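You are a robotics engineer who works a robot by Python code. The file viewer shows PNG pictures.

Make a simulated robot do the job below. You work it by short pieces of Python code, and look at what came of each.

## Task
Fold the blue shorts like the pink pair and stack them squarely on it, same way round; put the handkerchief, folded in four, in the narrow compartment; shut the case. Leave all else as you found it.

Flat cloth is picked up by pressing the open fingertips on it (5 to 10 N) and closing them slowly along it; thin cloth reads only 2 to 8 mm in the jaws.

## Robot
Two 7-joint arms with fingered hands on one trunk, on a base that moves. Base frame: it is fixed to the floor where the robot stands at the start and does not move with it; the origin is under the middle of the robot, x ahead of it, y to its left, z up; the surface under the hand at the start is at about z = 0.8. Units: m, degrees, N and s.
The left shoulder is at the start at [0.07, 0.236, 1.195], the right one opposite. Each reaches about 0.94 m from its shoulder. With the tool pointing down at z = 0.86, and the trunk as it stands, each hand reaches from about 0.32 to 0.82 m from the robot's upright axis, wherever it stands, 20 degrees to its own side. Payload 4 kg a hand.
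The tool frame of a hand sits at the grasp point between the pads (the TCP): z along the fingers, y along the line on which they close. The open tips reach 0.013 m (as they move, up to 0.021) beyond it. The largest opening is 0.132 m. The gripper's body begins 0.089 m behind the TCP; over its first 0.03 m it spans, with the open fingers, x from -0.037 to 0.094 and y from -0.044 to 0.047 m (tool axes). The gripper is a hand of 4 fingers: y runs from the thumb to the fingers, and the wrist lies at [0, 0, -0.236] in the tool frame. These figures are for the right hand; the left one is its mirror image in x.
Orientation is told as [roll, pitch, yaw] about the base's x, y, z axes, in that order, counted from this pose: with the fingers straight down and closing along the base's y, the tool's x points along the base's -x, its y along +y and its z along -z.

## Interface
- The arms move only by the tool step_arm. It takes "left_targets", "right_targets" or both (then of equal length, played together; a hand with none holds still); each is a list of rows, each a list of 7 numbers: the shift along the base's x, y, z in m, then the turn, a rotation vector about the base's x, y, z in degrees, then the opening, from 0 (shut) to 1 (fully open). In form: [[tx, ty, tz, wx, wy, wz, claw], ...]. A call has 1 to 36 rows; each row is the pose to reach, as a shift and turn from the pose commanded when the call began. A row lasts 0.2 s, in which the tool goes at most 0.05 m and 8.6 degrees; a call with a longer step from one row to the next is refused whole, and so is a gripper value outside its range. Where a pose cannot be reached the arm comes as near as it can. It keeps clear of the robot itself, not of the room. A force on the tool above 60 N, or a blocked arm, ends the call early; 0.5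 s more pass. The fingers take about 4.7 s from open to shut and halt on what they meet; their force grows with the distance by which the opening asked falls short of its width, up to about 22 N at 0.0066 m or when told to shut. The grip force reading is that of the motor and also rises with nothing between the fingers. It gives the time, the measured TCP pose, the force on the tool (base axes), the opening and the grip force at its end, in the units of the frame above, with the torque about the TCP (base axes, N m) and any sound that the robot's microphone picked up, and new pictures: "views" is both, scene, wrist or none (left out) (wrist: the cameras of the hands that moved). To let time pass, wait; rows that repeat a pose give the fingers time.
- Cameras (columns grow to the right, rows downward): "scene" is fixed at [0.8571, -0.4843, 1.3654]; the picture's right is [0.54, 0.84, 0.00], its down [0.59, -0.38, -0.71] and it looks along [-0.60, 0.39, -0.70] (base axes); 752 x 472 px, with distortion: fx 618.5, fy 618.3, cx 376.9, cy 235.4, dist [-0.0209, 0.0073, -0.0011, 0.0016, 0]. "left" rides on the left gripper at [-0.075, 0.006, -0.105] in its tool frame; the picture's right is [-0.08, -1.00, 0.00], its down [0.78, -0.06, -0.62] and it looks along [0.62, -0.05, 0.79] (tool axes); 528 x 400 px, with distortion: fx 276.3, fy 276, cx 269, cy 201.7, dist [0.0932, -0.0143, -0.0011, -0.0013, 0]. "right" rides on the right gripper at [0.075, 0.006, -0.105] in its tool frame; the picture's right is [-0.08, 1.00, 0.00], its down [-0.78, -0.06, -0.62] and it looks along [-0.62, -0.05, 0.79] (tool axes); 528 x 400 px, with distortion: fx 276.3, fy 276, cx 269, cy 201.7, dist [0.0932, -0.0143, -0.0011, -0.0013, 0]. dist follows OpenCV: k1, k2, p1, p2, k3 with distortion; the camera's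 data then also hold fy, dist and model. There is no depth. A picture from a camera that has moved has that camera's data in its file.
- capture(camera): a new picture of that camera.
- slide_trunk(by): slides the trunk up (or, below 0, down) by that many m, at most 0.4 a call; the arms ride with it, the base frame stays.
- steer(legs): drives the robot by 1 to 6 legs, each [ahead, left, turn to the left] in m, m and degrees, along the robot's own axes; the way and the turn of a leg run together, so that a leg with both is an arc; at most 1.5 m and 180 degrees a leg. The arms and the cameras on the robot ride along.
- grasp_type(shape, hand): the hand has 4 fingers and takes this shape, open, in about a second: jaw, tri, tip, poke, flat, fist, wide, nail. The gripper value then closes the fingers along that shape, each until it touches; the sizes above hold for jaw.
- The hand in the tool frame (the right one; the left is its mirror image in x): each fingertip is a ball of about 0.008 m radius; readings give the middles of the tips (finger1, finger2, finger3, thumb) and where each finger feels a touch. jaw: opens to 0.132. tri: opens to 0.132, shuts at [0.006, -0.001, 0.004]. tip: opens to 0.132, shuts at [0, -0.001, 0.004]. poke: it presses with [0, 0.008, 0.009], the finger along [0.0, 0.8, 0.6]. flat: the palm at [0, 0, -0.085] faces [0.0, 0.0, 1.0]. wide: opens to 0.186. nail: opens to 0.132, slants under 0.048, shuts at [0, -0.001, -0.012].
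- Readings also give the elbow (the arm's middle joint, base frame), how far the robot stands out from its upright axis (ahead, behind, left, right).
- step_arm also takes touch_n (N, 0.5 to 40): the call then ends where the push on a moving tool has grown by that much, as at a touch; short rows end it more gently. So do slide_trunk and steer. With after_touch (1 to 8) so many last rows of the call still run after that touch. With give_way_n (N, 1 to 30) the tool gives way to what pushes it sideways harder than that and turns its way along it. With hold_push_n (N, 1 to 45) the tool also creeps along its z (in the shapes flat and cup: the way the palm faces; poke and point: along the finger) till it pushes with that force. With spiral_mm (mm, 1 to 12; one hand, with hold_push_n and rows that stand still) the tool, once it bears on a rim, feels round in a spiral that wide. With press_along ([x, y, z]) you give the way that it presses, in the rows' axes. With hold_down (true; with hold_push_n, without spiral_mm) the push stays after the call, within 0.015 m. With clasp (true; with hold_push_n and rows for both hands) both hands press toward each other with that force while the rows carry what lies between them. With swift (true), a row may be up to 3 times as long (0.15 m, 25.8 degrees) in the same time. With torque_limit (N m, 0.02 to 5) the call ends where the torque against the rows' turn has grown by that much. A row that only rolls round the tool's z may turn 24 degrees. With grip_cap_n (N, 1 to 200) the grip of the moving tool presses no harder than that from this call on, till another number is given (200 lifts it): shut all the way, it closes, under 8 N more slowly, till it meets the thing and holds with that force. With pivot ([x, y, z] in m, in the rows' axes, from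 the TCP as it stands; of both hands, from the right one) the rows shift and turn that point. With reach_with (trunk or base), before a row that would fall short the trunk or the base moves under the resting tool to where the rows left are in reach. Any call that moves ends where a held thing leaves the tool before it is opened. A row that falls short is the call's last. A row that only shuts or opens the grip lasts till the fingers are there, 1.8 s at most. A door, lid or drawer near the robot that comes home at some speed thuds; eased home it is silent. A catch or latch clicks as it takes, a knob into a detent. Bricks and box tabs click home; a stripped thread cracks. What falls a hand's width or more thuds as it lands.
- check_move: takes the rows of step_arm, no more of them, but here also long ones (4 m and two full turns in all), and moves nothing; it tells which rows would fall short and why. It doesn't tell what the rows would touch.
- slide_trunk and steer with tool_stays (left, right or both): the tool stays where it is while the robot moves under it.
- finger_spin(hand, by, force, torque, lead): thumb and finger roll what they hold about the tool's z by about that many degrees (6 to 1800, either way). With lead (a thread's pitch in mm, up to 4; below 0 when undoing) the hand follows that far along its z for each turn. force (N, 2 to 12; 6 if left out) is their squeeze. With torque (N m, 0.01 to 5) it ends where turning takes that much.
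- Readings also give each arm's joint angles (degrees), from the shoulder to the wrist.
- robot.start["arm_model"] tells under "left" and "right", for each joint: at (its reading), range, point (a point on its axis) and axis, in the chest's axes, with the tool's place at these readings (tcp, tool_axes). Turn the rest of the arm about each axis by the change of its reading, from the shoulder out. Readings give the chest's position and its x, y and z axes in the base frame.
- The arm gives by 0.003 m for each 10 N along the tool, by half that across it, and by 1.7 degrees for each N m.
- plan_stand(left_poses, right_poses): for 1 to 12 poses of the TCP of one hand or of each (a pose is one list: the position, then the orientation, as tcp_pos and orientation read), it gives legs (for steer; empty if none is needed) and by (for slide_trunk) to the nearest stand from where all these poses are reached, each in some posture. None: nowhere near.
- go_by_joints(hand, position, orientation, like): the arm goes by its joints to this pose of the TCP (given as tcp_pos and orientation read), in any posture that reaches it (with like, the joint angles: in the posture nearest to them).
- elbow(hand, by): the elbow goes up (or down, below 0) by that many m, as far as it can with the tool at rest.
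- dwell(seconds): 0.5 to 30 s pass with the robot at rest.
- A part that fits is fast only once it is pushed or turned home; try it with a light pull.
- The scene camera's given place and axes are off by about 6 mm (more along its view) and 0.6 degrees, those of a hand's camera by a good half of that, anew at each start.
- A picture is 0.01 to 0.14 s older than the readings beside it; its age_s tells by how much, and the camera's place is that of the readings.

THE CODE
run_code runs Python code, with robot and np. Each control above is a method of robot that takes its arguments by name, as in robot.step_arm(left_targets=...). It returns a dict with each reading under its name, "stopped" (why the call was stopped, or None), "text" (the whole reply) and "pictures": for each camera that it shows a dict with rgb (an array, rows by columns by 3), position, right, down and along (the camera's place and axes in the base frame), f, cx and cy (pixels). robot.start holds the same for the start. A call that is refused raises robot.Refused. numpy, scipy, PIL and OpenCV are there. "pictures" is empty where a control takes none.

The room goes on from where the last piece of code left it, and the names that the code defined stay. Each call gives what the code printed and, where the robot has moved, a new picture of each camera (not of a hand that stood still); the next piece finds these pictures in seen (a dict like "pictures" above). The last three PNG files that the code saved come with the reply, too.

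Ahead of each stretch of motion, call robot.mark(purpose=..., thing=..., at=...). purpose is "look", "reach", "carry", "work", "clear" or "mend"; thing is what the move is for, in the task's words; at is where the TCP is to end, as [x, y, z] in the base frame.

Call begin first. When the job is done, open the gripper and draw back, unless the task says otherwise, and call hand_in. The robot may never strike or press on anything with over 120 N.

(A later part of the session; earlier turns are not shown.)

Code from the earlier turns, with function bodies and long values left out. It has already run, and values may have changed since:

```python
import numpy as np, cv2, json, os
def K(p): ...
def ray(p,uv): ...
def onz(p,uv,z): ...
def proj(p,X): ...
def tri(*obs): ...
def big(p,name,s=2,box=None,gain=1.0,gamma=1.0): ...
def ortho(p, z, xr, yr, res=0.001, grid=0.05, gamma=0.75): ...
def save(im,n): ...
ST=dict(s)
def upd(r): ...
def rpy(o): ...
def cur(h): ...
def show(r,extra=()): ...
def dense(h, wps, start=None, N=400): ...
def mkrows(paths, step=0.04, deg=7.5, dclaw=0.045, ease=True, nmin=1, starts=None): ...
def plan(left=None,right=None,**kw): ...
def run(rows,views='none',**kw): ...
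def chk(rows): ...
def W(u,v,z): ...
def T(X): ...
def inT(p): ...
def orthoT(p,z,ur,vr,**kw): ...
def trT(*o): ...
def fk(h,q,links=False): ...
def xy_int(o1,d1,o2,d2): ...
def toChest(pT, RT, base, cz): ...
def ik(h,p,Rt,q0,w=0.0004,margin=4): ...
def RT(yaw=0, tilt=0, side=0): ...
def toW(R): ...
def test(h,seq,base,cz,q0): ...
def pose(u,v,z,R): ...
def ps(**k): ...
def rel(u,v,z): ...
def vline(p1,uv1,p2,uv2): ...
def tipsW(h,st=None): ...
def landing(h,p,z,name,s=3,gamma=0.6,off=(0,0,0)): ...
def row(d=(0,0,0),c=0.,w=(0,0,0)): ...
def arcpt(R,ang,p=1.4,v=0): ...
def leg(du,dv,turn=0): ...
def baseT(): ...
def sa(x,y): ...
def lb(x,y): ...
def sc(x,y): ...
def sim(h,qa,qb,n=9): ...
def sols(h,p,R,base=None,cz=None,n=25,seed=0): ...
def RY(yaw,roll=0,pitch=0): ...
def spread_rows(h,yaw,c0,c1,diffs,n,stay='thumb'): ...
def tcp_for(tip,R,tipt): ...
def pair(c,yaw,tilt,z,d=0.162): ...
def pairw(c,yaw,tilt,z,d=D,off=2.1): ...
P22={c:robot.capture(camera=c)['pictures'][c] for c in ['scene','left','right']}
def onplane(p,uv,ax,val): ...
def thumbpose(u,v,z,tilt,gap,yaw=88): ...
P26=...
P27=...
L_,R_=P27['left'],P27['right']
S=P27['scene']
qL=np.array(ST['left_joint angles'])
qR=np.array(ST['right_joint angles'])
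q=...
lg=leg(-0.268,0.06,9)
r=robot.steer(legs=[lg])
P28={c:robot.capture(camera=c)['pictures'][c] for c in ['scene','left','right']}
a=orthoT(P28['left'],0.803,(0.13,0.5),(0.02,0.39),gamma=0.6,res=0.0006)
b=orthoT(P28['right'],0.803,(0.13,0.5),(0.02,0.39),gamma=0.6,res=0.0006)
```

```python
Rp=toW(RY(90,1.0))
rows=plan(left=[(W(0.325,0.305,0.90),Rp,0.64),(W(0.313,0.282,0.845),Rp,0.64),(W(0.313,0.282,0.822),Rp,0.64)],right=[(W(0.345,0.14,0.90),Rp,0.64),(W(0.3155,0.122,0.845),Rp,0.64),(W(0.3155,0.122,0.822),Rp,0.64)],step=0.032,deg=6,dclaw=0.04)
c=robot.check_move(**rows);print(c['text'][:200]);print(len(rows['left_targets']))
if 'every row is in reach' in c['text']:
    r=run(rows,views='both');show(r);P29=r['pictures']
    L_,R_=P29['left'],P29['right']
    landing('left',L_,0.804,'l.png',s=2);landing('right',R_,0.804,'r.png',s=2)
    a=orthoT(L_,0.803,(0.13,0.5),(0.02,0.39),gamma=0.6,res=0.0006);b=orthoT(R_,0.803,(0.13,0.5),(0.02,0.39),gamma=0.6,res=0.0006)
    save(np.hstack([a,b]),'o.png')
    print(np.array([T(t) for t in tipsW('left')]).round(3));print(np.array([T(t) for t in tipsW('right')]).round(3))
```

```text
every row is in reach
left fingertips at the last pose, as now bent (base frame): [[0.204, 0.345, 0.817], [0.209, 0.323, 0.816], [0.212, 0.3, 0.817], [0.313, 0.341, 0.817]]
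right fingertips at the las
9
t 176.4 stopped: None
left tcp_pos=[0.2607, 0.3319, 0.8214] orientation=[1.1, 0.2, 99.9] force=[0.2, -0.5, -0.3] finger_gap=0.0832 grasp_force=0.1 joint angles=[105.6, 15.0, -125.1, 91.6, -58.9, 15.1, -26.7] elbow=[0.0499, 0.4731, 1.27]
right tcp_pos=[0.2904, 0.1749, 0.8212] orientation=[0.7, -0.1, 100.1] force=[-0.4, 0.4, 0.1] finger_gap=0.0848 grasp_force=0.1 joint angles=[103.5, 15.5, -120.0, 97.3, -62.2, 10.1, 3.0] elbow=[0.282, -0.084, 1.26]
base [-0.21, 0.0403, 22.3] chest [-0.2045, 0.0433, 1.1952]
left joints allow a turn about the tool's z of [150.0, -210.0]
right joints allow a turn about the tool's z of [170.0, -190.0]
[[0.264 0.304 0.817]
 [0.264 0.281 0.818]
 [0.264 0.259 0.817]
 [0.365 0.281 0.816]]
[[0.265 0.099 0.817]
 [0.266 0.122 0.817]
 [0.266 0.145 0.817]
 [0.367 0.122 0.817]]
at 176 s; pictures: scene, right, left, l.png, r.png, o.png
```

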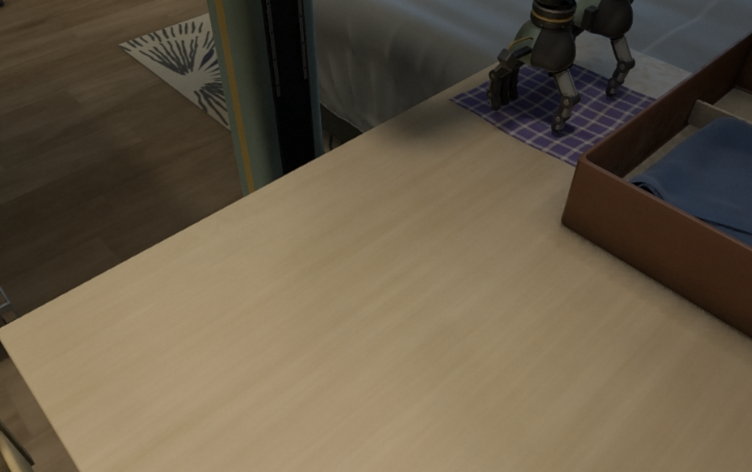

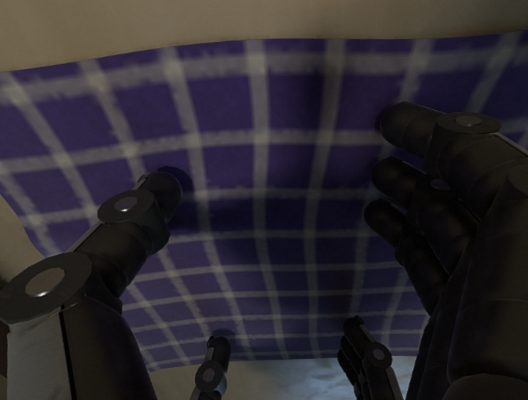

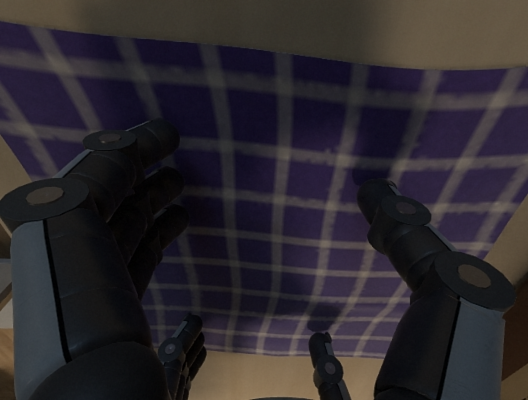

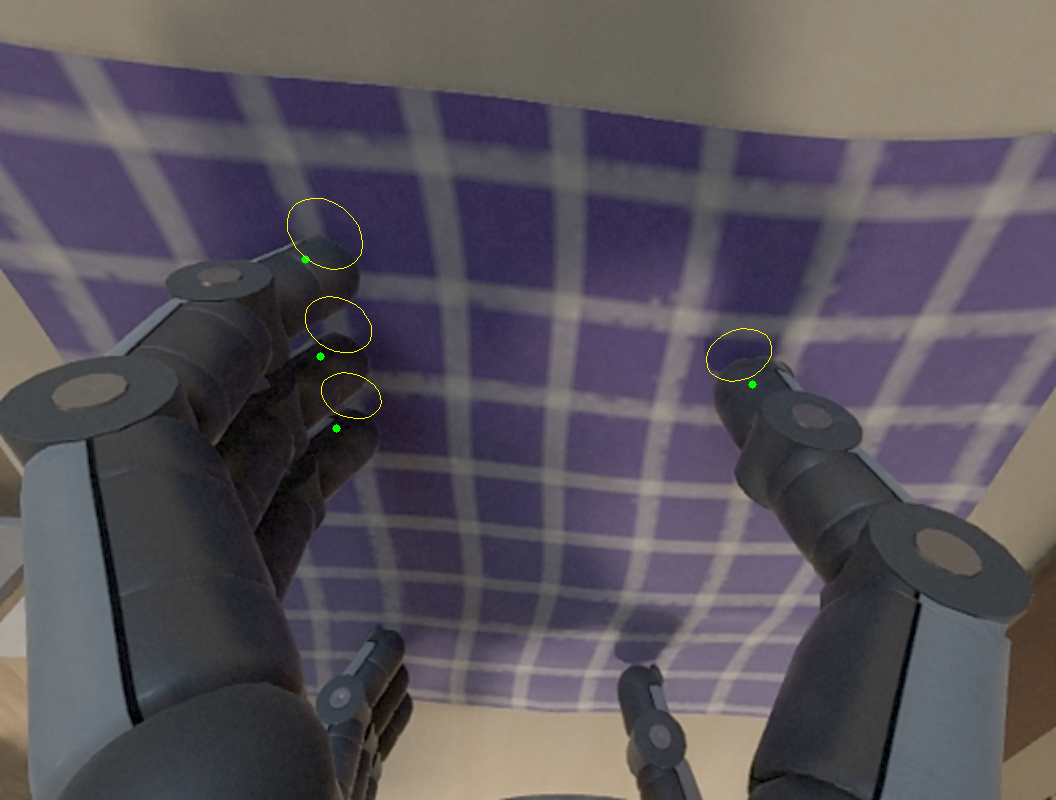

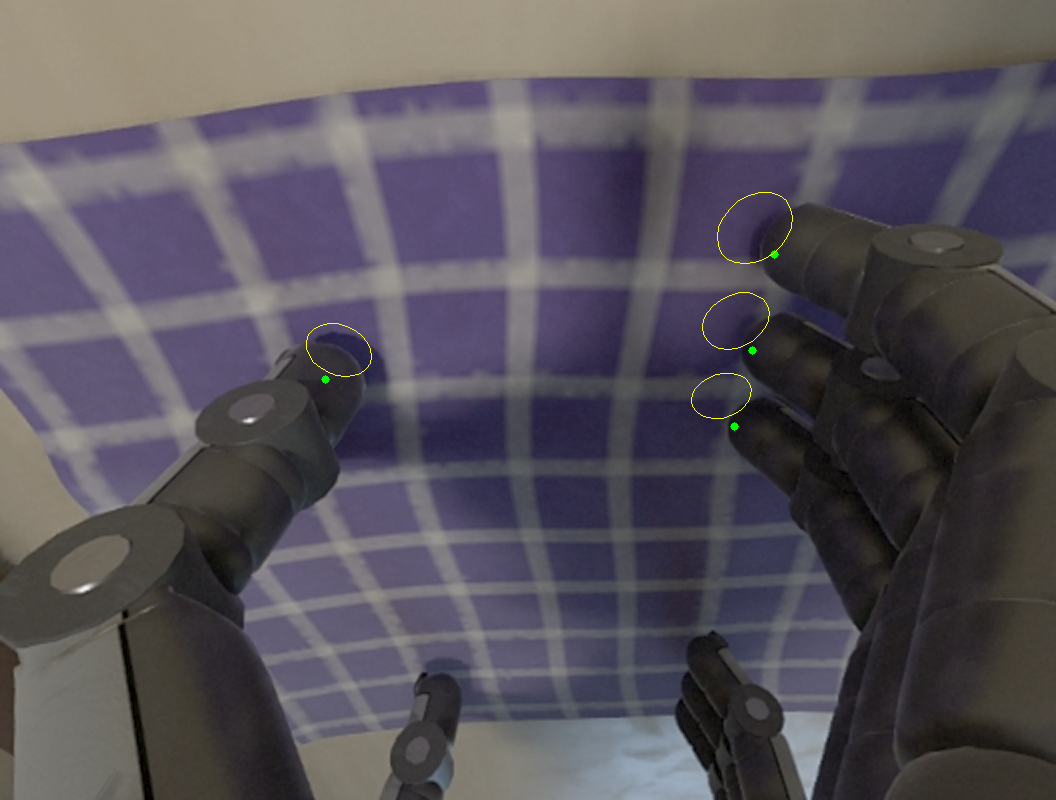

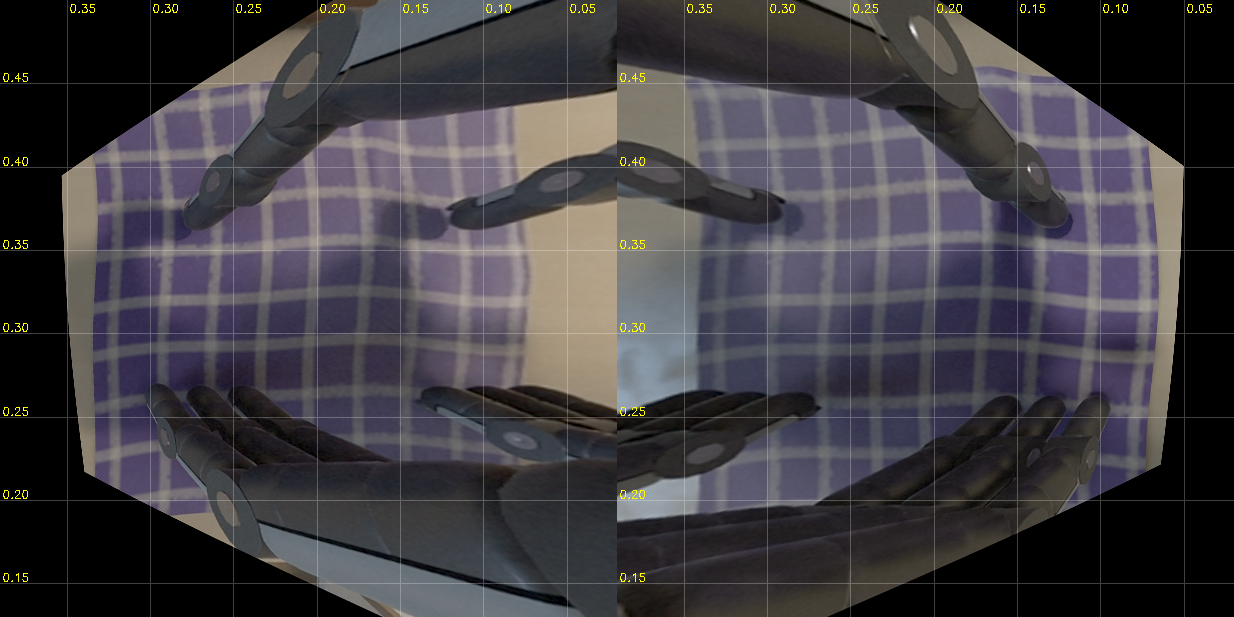

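```python
rl=[row((0,0,-0.004),0.64),row((0,0,-0.007),0.64)]+[row((0,0,-0.007),0.64)]*3
r=run({'left_targets':rl,'right_targets':rl},hold_push_n=7);show(r)
print(np.array([T(t) for t in tipsW('left')]).round(4));print(np.array([T(t) for t in tipsW('right')]).round(4))
if min(r['left_force'][2],r['right_force'][2])>4.5:
    robot.mark(purpose='work',thing='handkerchief',at=list(W(0.314,0.282,0.813)))
    cs=list(np.linspace(0.64,0,17)[1:])+[0,0]
    rl=[row((0,0,0),c) for c in cs]
    r=run({'left_targets':rl,'right_targets':rl},hold_push_n=7,grip_cap_n=14,views='both');show(r);P30=r['pictures']
    big(P30['scene'],'s.png',4,box=(430,0,700,200),gamma=0.6);big(P30['left'],'l.png',2,gamma=0.55);big(P30['right'],'r.png',2,gamma=0.55)
```

```text
t 177.8 stopped: None
left tcp_pos=[0.261, 0.332, 0.8154] orientation=[0.6, 0.2, 99.9] force=[-0.7, 0.0, 8.2] finger_gap=0.0837 grasp_force=0.1 joint angles=[104.8, 14.9, -125.3, 91.2, -58.4, 14.1, -26.8] elbow=[0.0519, 0.4731, 1.265]
right tcp_pos=[0.2896, 0.1749, 0.8151] orientation=[0.5, -0.2, 100.0] force=[-1.4, -0.1, 6.9] finger_gap=0.0842 grasp_force=0.0 joint angles=[102.7, 15.4, -120.2, 96.9, -61.8, 9.3, 2.9] elbow=[0.2818, -0.0819, 1.255]
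base [-0.21, 0.0403, 22.3] chest [-0.2063, 0.0427, 1.1952]
left_mean force [-0.61, 0.2, 10.18]
right_mean force [-1.16, -0.24, 9.47]
right_touch [None, None, None, [0.0036, -0.0584, 0.013]]
left joints allow a turn about the tool's z of [150.0, -210.0]
right joints allow a turn about the tool's z of [170.0, -190.0]
[[0.2648 0.3045 0.8106]
 [0.2639 0.2813 0.8114]
 [0.264  0.2589 0.8108]
 [0.3654 0.2818 0.8126]]
[[0.2646 0.0988 0.8111]
 [0.2652 0.1221 0.811 ]
 [0.2657 0.1457 0.8105]
 [0.3684 0.1214 0.8116]]
t 185.5 stopped: None
left tcp_pos=[0.261, 0.3318, 0.8145] orientation=[1.0, -0.1, 99.9] force=[0.6, -0.1, 7.2] finger_gap=0.0072 grasp_force=13.8 joint angles=[104.6, 14.6, -125.2, 90.9, -58.9, 14.3, -26.9] elbow=[0.0528, 0.4718, 1.264]
right tcp_pos=[0.2899, 0.1749, 0.8143] orientation=[1.1, -0.2, 100.0] force=[-0.6, 0.5, 7.1] finger_gap=0.0073 grasp_force=14.0 joint angles=[102.5, 15.4, -120.1, 96.4, -61.9, 10.0, 2.4] elbow=[0.282, -0.0819, 1.2539]
base [-0.21, 0.0403, 22.3] chest [-0.2058, 0.0427, 1.1952]
left_mean force [-0.67, -0.54, 6.83]
right_mean force [-0.83, 0.04, 6.91]
left joints allow a turn about the tool's z of [150.0, -210.0]
right joints allow a turn about the tool's z of [170.0, -180.0]
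at 186 s; pictures: scene, right, left, s.png, l.png, r.png
```

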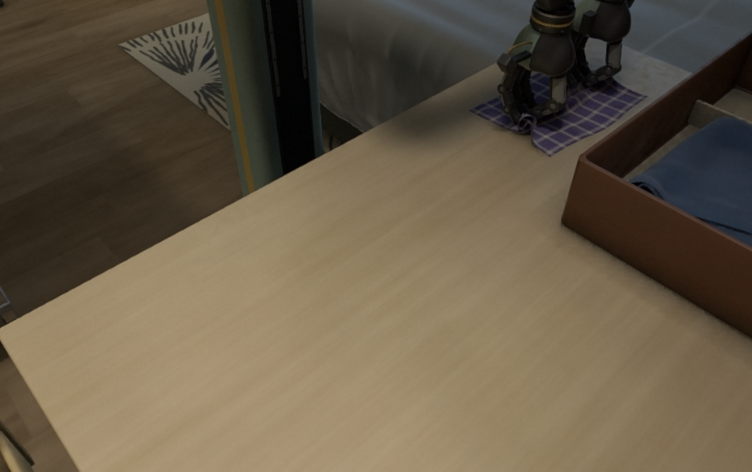

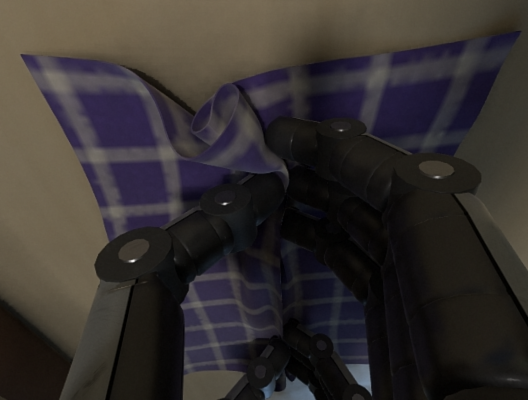

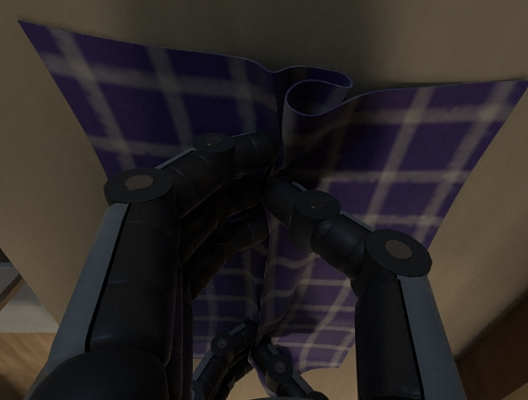

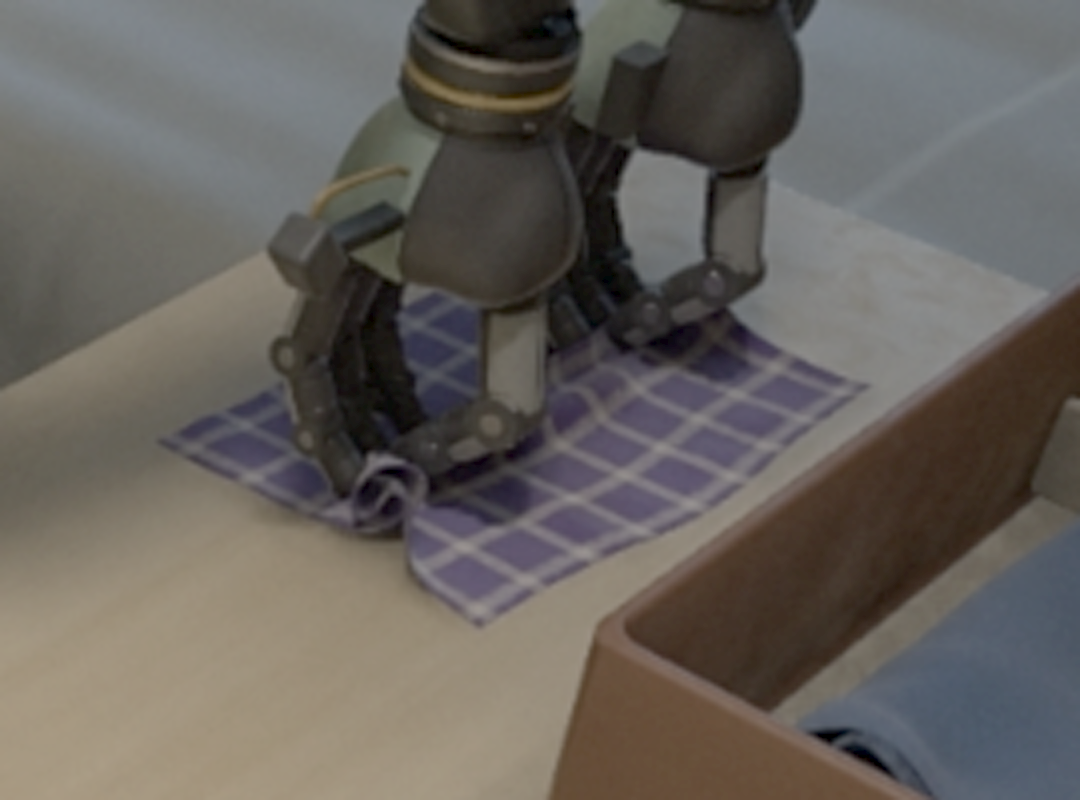

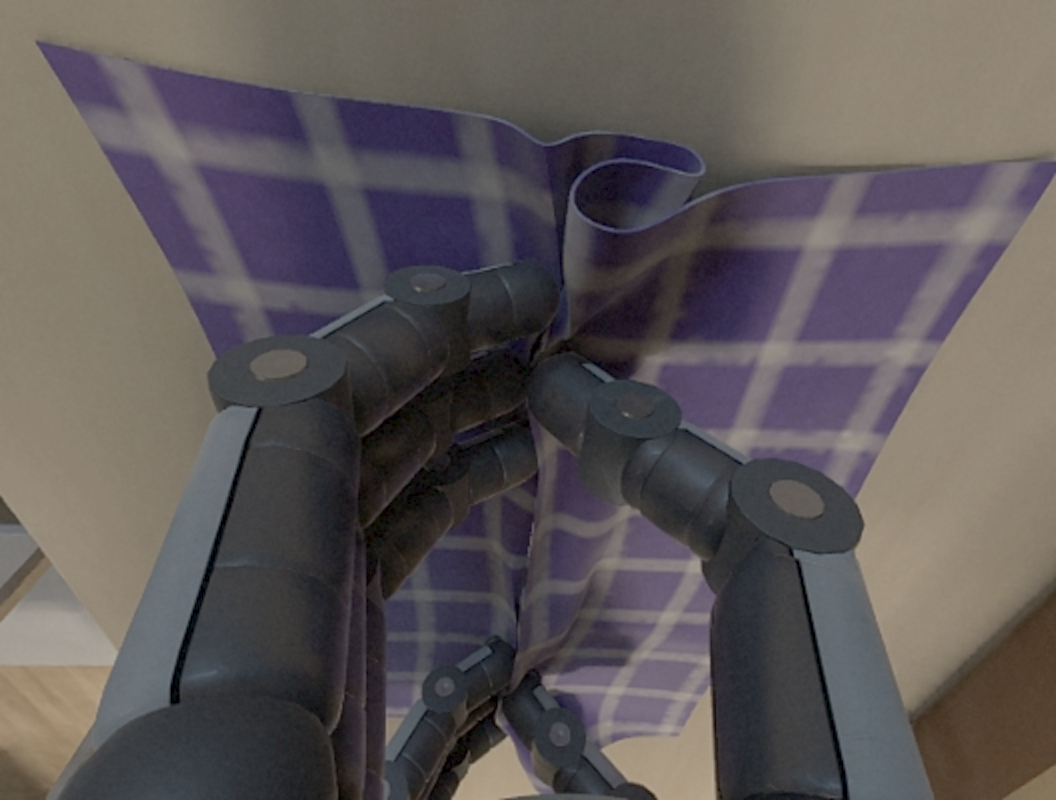

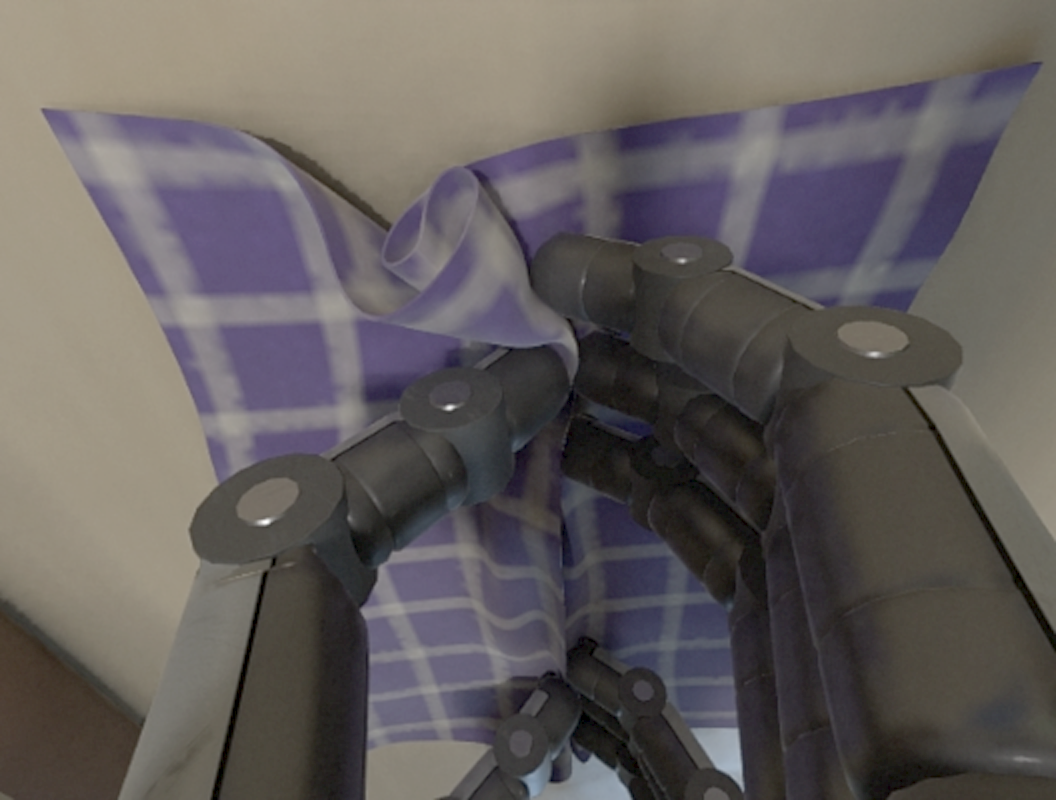

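```python
big(P30['left'],'a.png',6,box=(210,40,390,240),gamma=0.45);big(P30['right'],'b.png',6,box=(150,60,350,260),gamma=0.45)
dz=np.cumsum([0.004,0.008,0.012,0.014,0.014,0.012,0.006])
rl=[row((0,0,z),0) for z in dz]
r=run({'left_targets':rl,'right_targets':rl},views='both');show(r);P31=r['pictures']
big(P31['scene'],'s.png',4,box=(430,0,700,200),gamma=0.6);big(P31['left'],'l.png',2,gamma=0.55);big(P31['right'],'r.png',2,gamma=0.55)
```

```text
t 187.4 stopped: None
left tcp_pos=[0.2606, 0.332, 0.8811] orientation=[1.0, 0.1, 99.9] force=[0.6, -2.3, -0.5] finger_gap=0.0023 grasp_force=14.3 joint angles=[111.2, 16.7, -121.6, 94.2, -63.8, 19.1, -26.5] elbow=[0.037, 0.4771, 1.3029]
right tcp_pos=[0.2905, 0.175, 0.8822] orientation=[1.1, -0.2, 100.1] force=[-0.7, 2.4, -0.1] finger_gap=0.0027 grasp_force=14.5 joint angles=[109.0, 17.4, -115.8, 99.7, -67.1, 15.4, 3.5] elbow=[0.276, -0.0969, 1.2934]
base [-0.21, 0.0403, 22.3] chest [-0.2047, 0.0433, 1.1952]
left joints allow a turn about the tool's z of [160.0, -200.0]
right joints allow a turn about the tool's z of [170.0, -190.0]
at 188 s; pictures: scene, right, left, s.png, l.png, r.png
```

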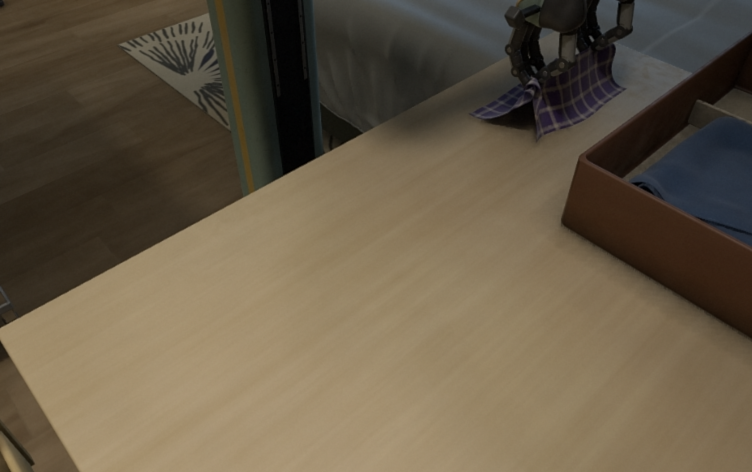

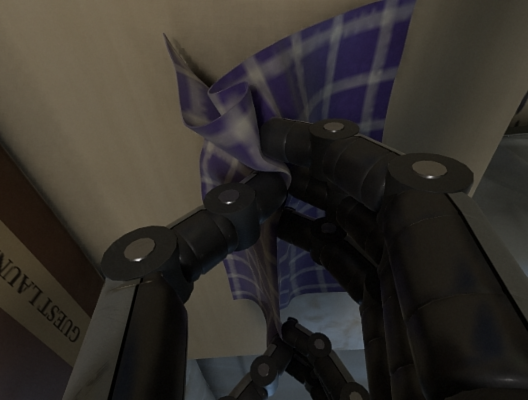

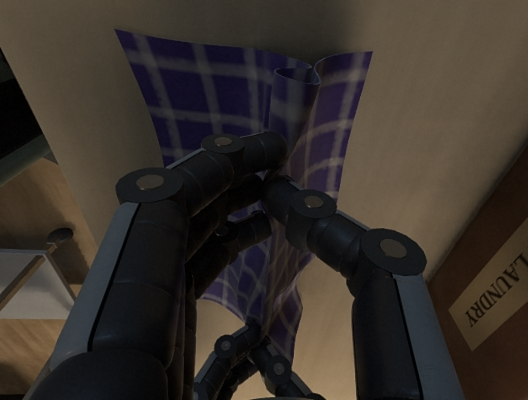

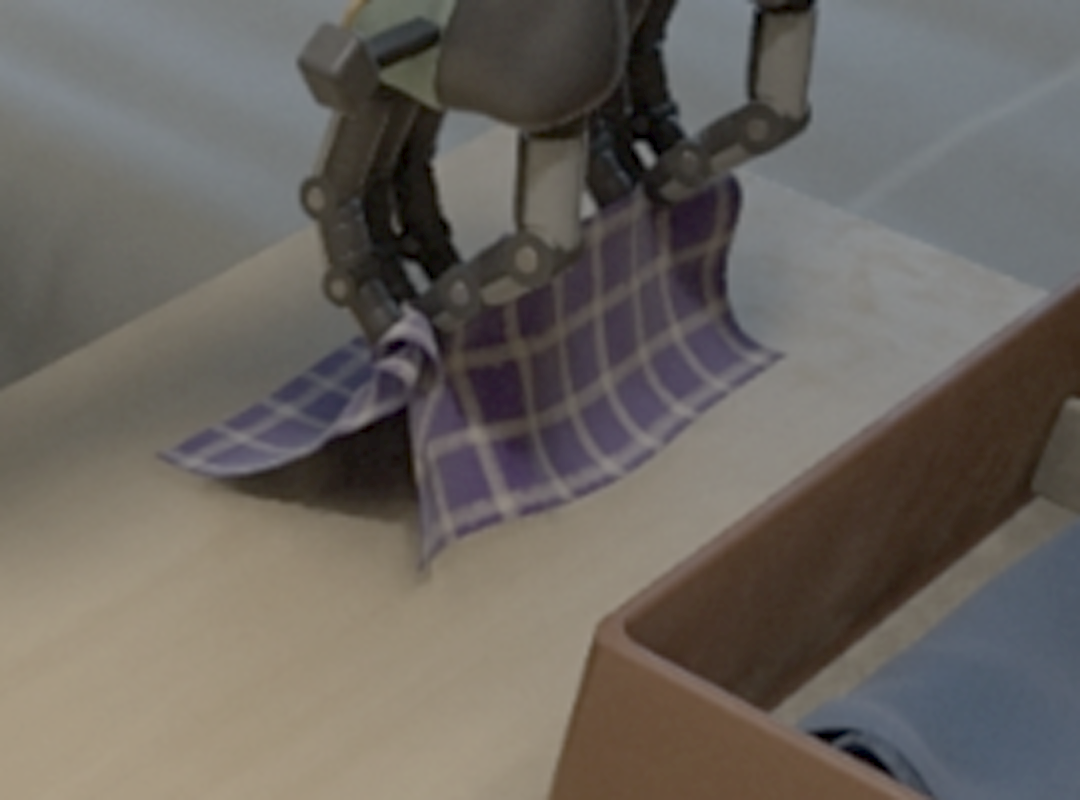

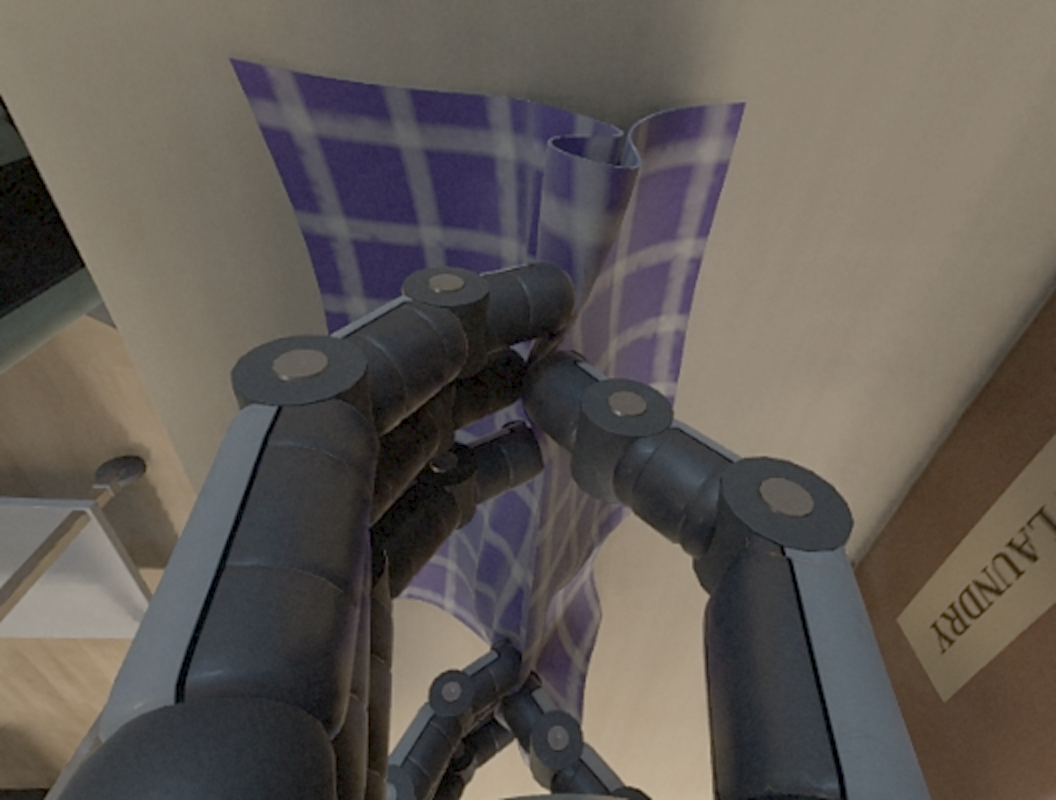

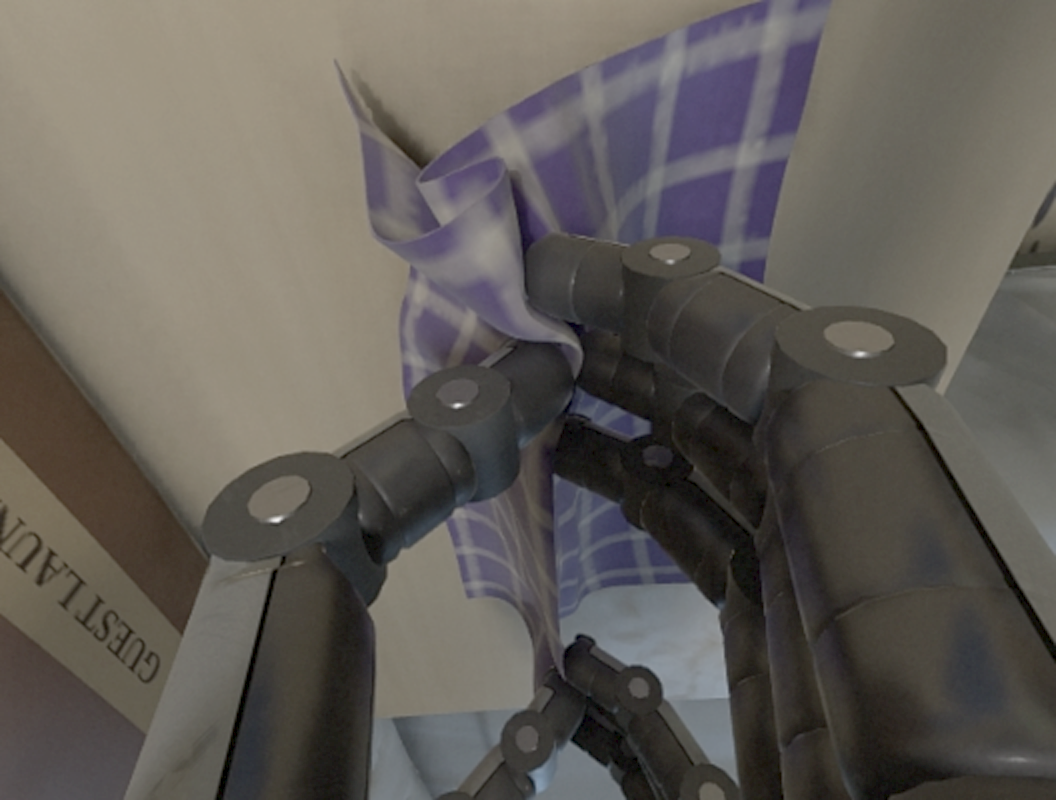

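```python
robot.mark(purpose='work',thing='handkerchief',at=list(W(0.30,0.281,0.83)))
rows=plan(left=[(W(0.33,0.281,0.94),Rp,0),(W(0.39,0.281,1.0),Rp,0)],right=[(W(0.331,0.123,0.94),Rp,0),(W(0.39,0.123,1.0),Rp,0)],step=0.02)
r=run(rows,views='both');show(r);P32=r['pictures']
big(P32['scene'],'s.png',4,box=(480,0,750,200),gamma=0.6);big(P32['left'],'l.png',2,gamma=0.55);big(P32['right'],'r.png',2,gamma=0.55)
```

```text
t 190.5 stopped: None
left tcp_pos=[0.3352, 0.344, 0.999] orientation=[1.0, 0.2, 99.8] force=[0.2, -1.4, -0.3] finger_gap=0.0018 grasp_force=13.5 joint angles=[120.0, 6.1, -124.3, 71.2, -71.2, 38.5, -40.4] elbow=[0.0491, 0.4141, 1.3541]
right tcp_pos=[0.3625, 0.1888, 0.9999] orientation=[0.8, 0.0, 100.0] force=[-0.5, 1.5, 0.1] finger_gap=0.0025 grasp_force=13.9 joint angles=[121.7, 12.2, -120.5, 82.9, -71.2, 33.9, -9.8] elbow=[0.243, -0.078, 1.3628]
base [-0.21, 0.0403, 22.3] chest [-0.2045, 0.0432, 1.195]
left joints allow a turn about the tool's z of [150.0, -220.0]
right joints allow a turn about the tool's z of [180.0, -180.0]
at 191 s; pictures: scene, right, left, s.png, l.png, r.png
```

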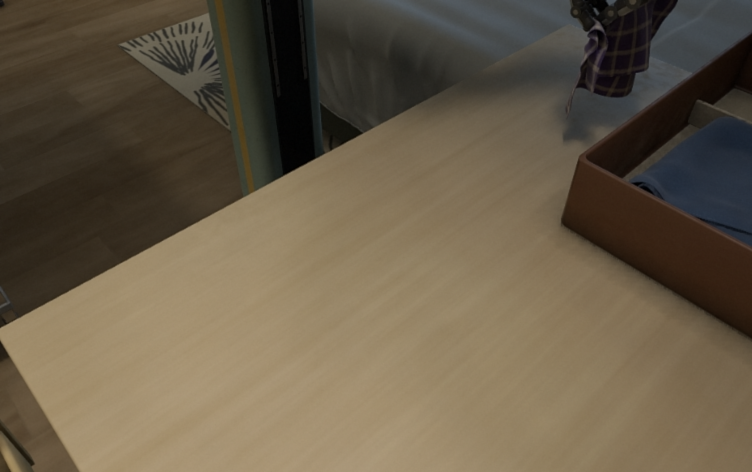

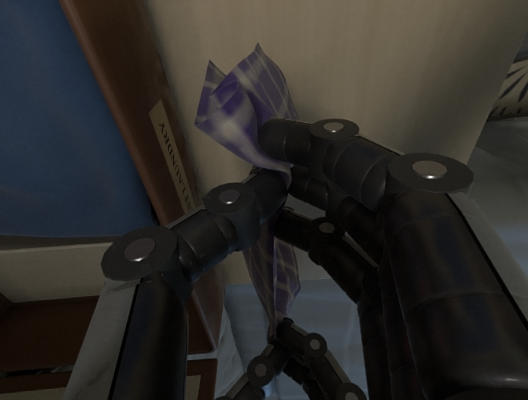

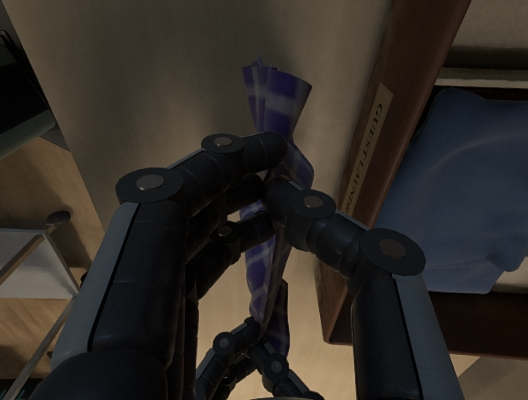

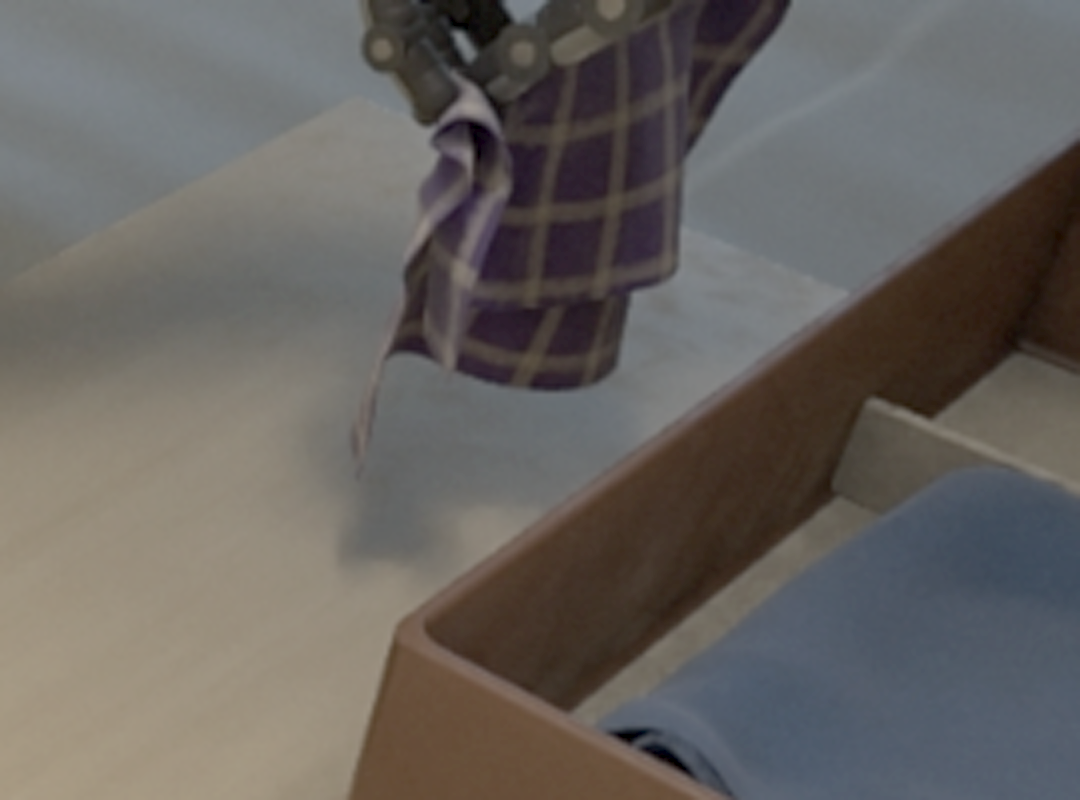

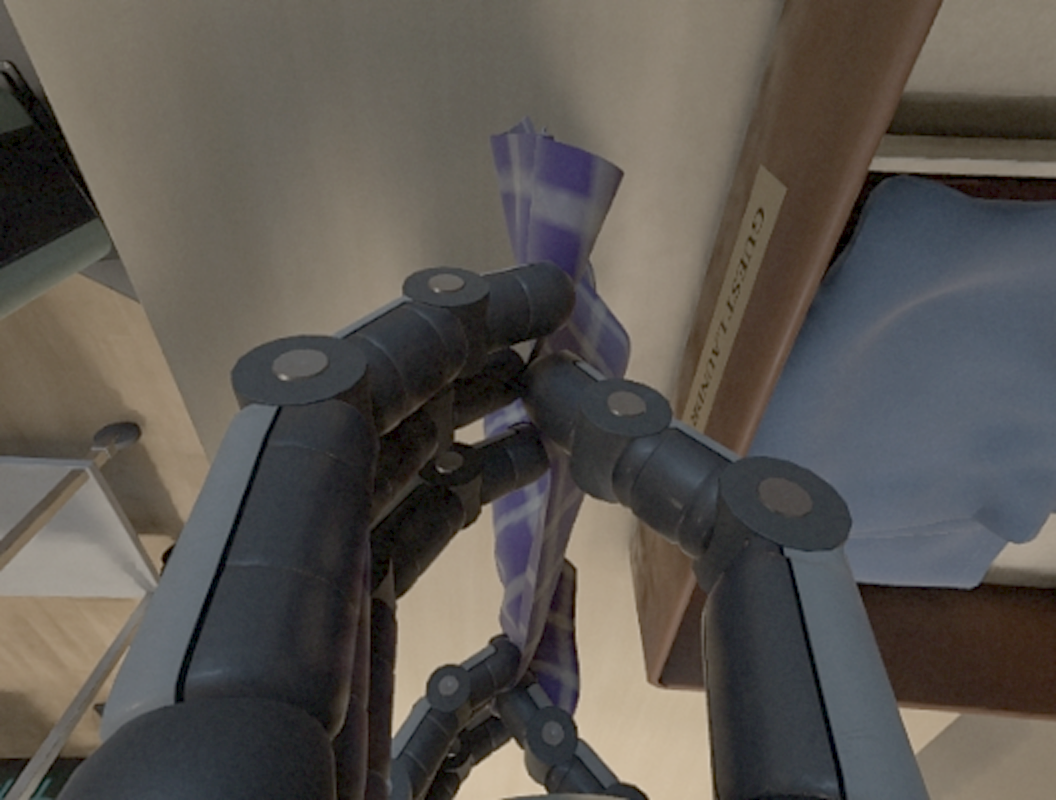

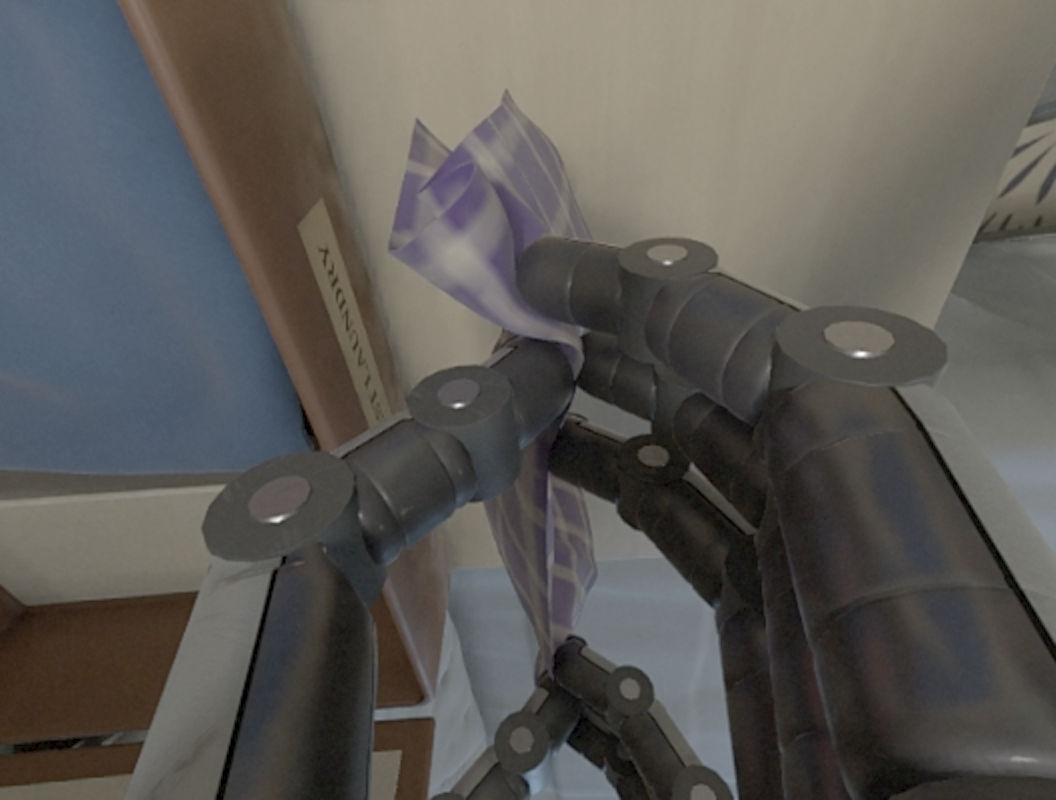

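```python
S,L_,R_=P32['scene'],P32['left'],P32['right']
print('long corner',trT((S,(569.5,118)),(R_,(253,45))))
print('short corner',trT((S,(592.5,92)),(R_,(208,60))))
print('short bulge left',trT((S,(648,68)),(L_,(314,178))))
print('left end',trT((S,(676,3)),(L_,(311,87))))
print([T(t).round(3) for t in tipsW('right')])
big(S,'s.png',8,box=(550,0,700,150),gamma=0.45)
```

```text
long corner (array([0.3957, 0.0859, 0.8666]), [np.float64(0.7), np.float64(1.3)])
short corner (array([0.4204, 0.083 , 0.9216]), [np.float64(0.7), np.float64(1.4)])
short bulge left (array([0.4275, 0.2276, 0.905 ]), [np.float64(1.9), np.float64(3.2)])
left end (array([0.4022, 0.317 , 0.9688]), [np.float64(2.6), np.float64(7.9)])
[array([0.387, 0.1  , 0.998]), array([0.378, 0.123, 0.994]), array([0.386, 0.146, 0.996]), array([0.393, 0.123, 0.999])]
at 191 s; pictures: s.png
```

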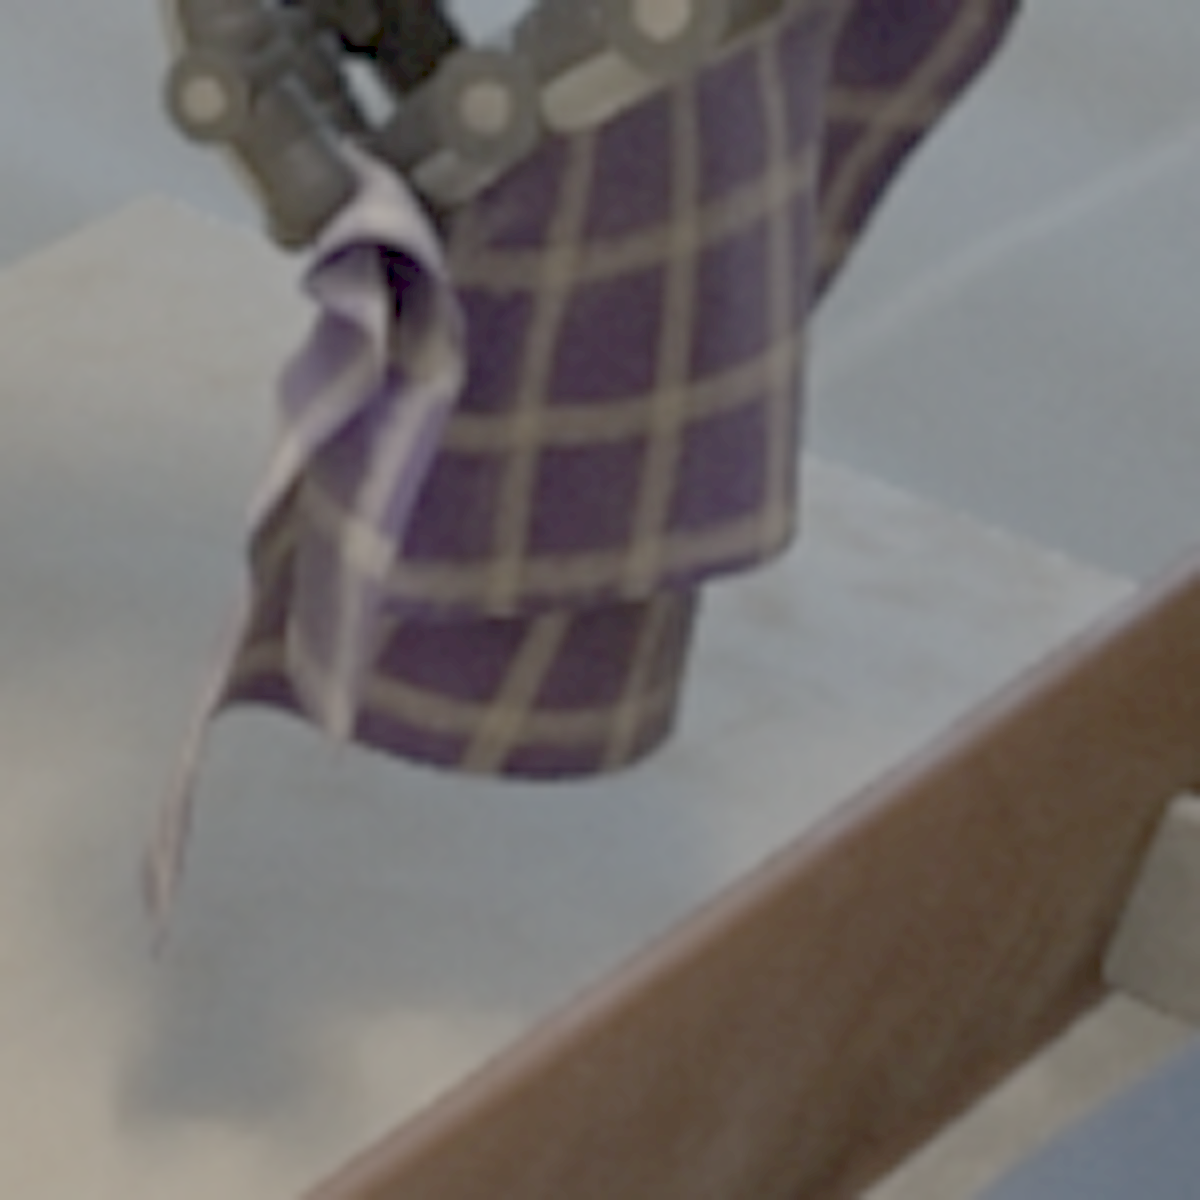

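```python
def hp(u,z,tilt=0,c=0): 
    R=toW(RY(90,1.0-tilt));return (W(u,0.281,z),R,c),(W(u,0.123,z),R,c)
seq=[hp(0.405,0.972),hp(0.39,0.945),hp(0.36,0.922),hp(0.335,0.912)]
rows=plan(left=[a[0] for a in seq],right=[a[1] for a in seq],step=0.014)
r=run(rows,views='both');show(r);P33=r['pictures']
big(P33['scene'],'s.png',5,box=(480,0,720,200),gamma=0.55);big(P33['left'],'l.png',2,gamma=0.55);big(P33['right'],'r.png',2,gamma=0.55)
```

```text
t 194.6 stopped: None
left tcp_pos=[0.2811, 0.335, 0.9119] orientation=[1.0, -0.7, 100.4] force=[0.7, -2.3, -0.4] finger_gap=0.0018 grasp_force=14.3 joint angles=[113.4, 14.2, -121.0, 89.0, -66.6, 23.4, -28.8] elbow=[0.0411, 0.4629, 1.3181]
right tcp_pos=[0.3084, 0.1795, 0.9114] orientation=[0.9, 0.1, 100.0] force=[-0.6, 2.1, 0.4] finger_gap=0.0025 grasp_force=14.0 joint angles=[114.0, 15.6, -118.9, 96.8, -65.5, 21.1, 2.0] elbow=[0.2651, -0.091, 1.3219]
base [-0.21, 0.0403, 22.3] chest [-0.2042, 0.0433, 1.1961]
left joints allow a turn about the tool's z of [150.0, -200.0]
right joints allow a turn about the tool's z of [170.0, -190.0]
at 195 s; pictures: scene, right, left, s.png, l.png, r.png
```

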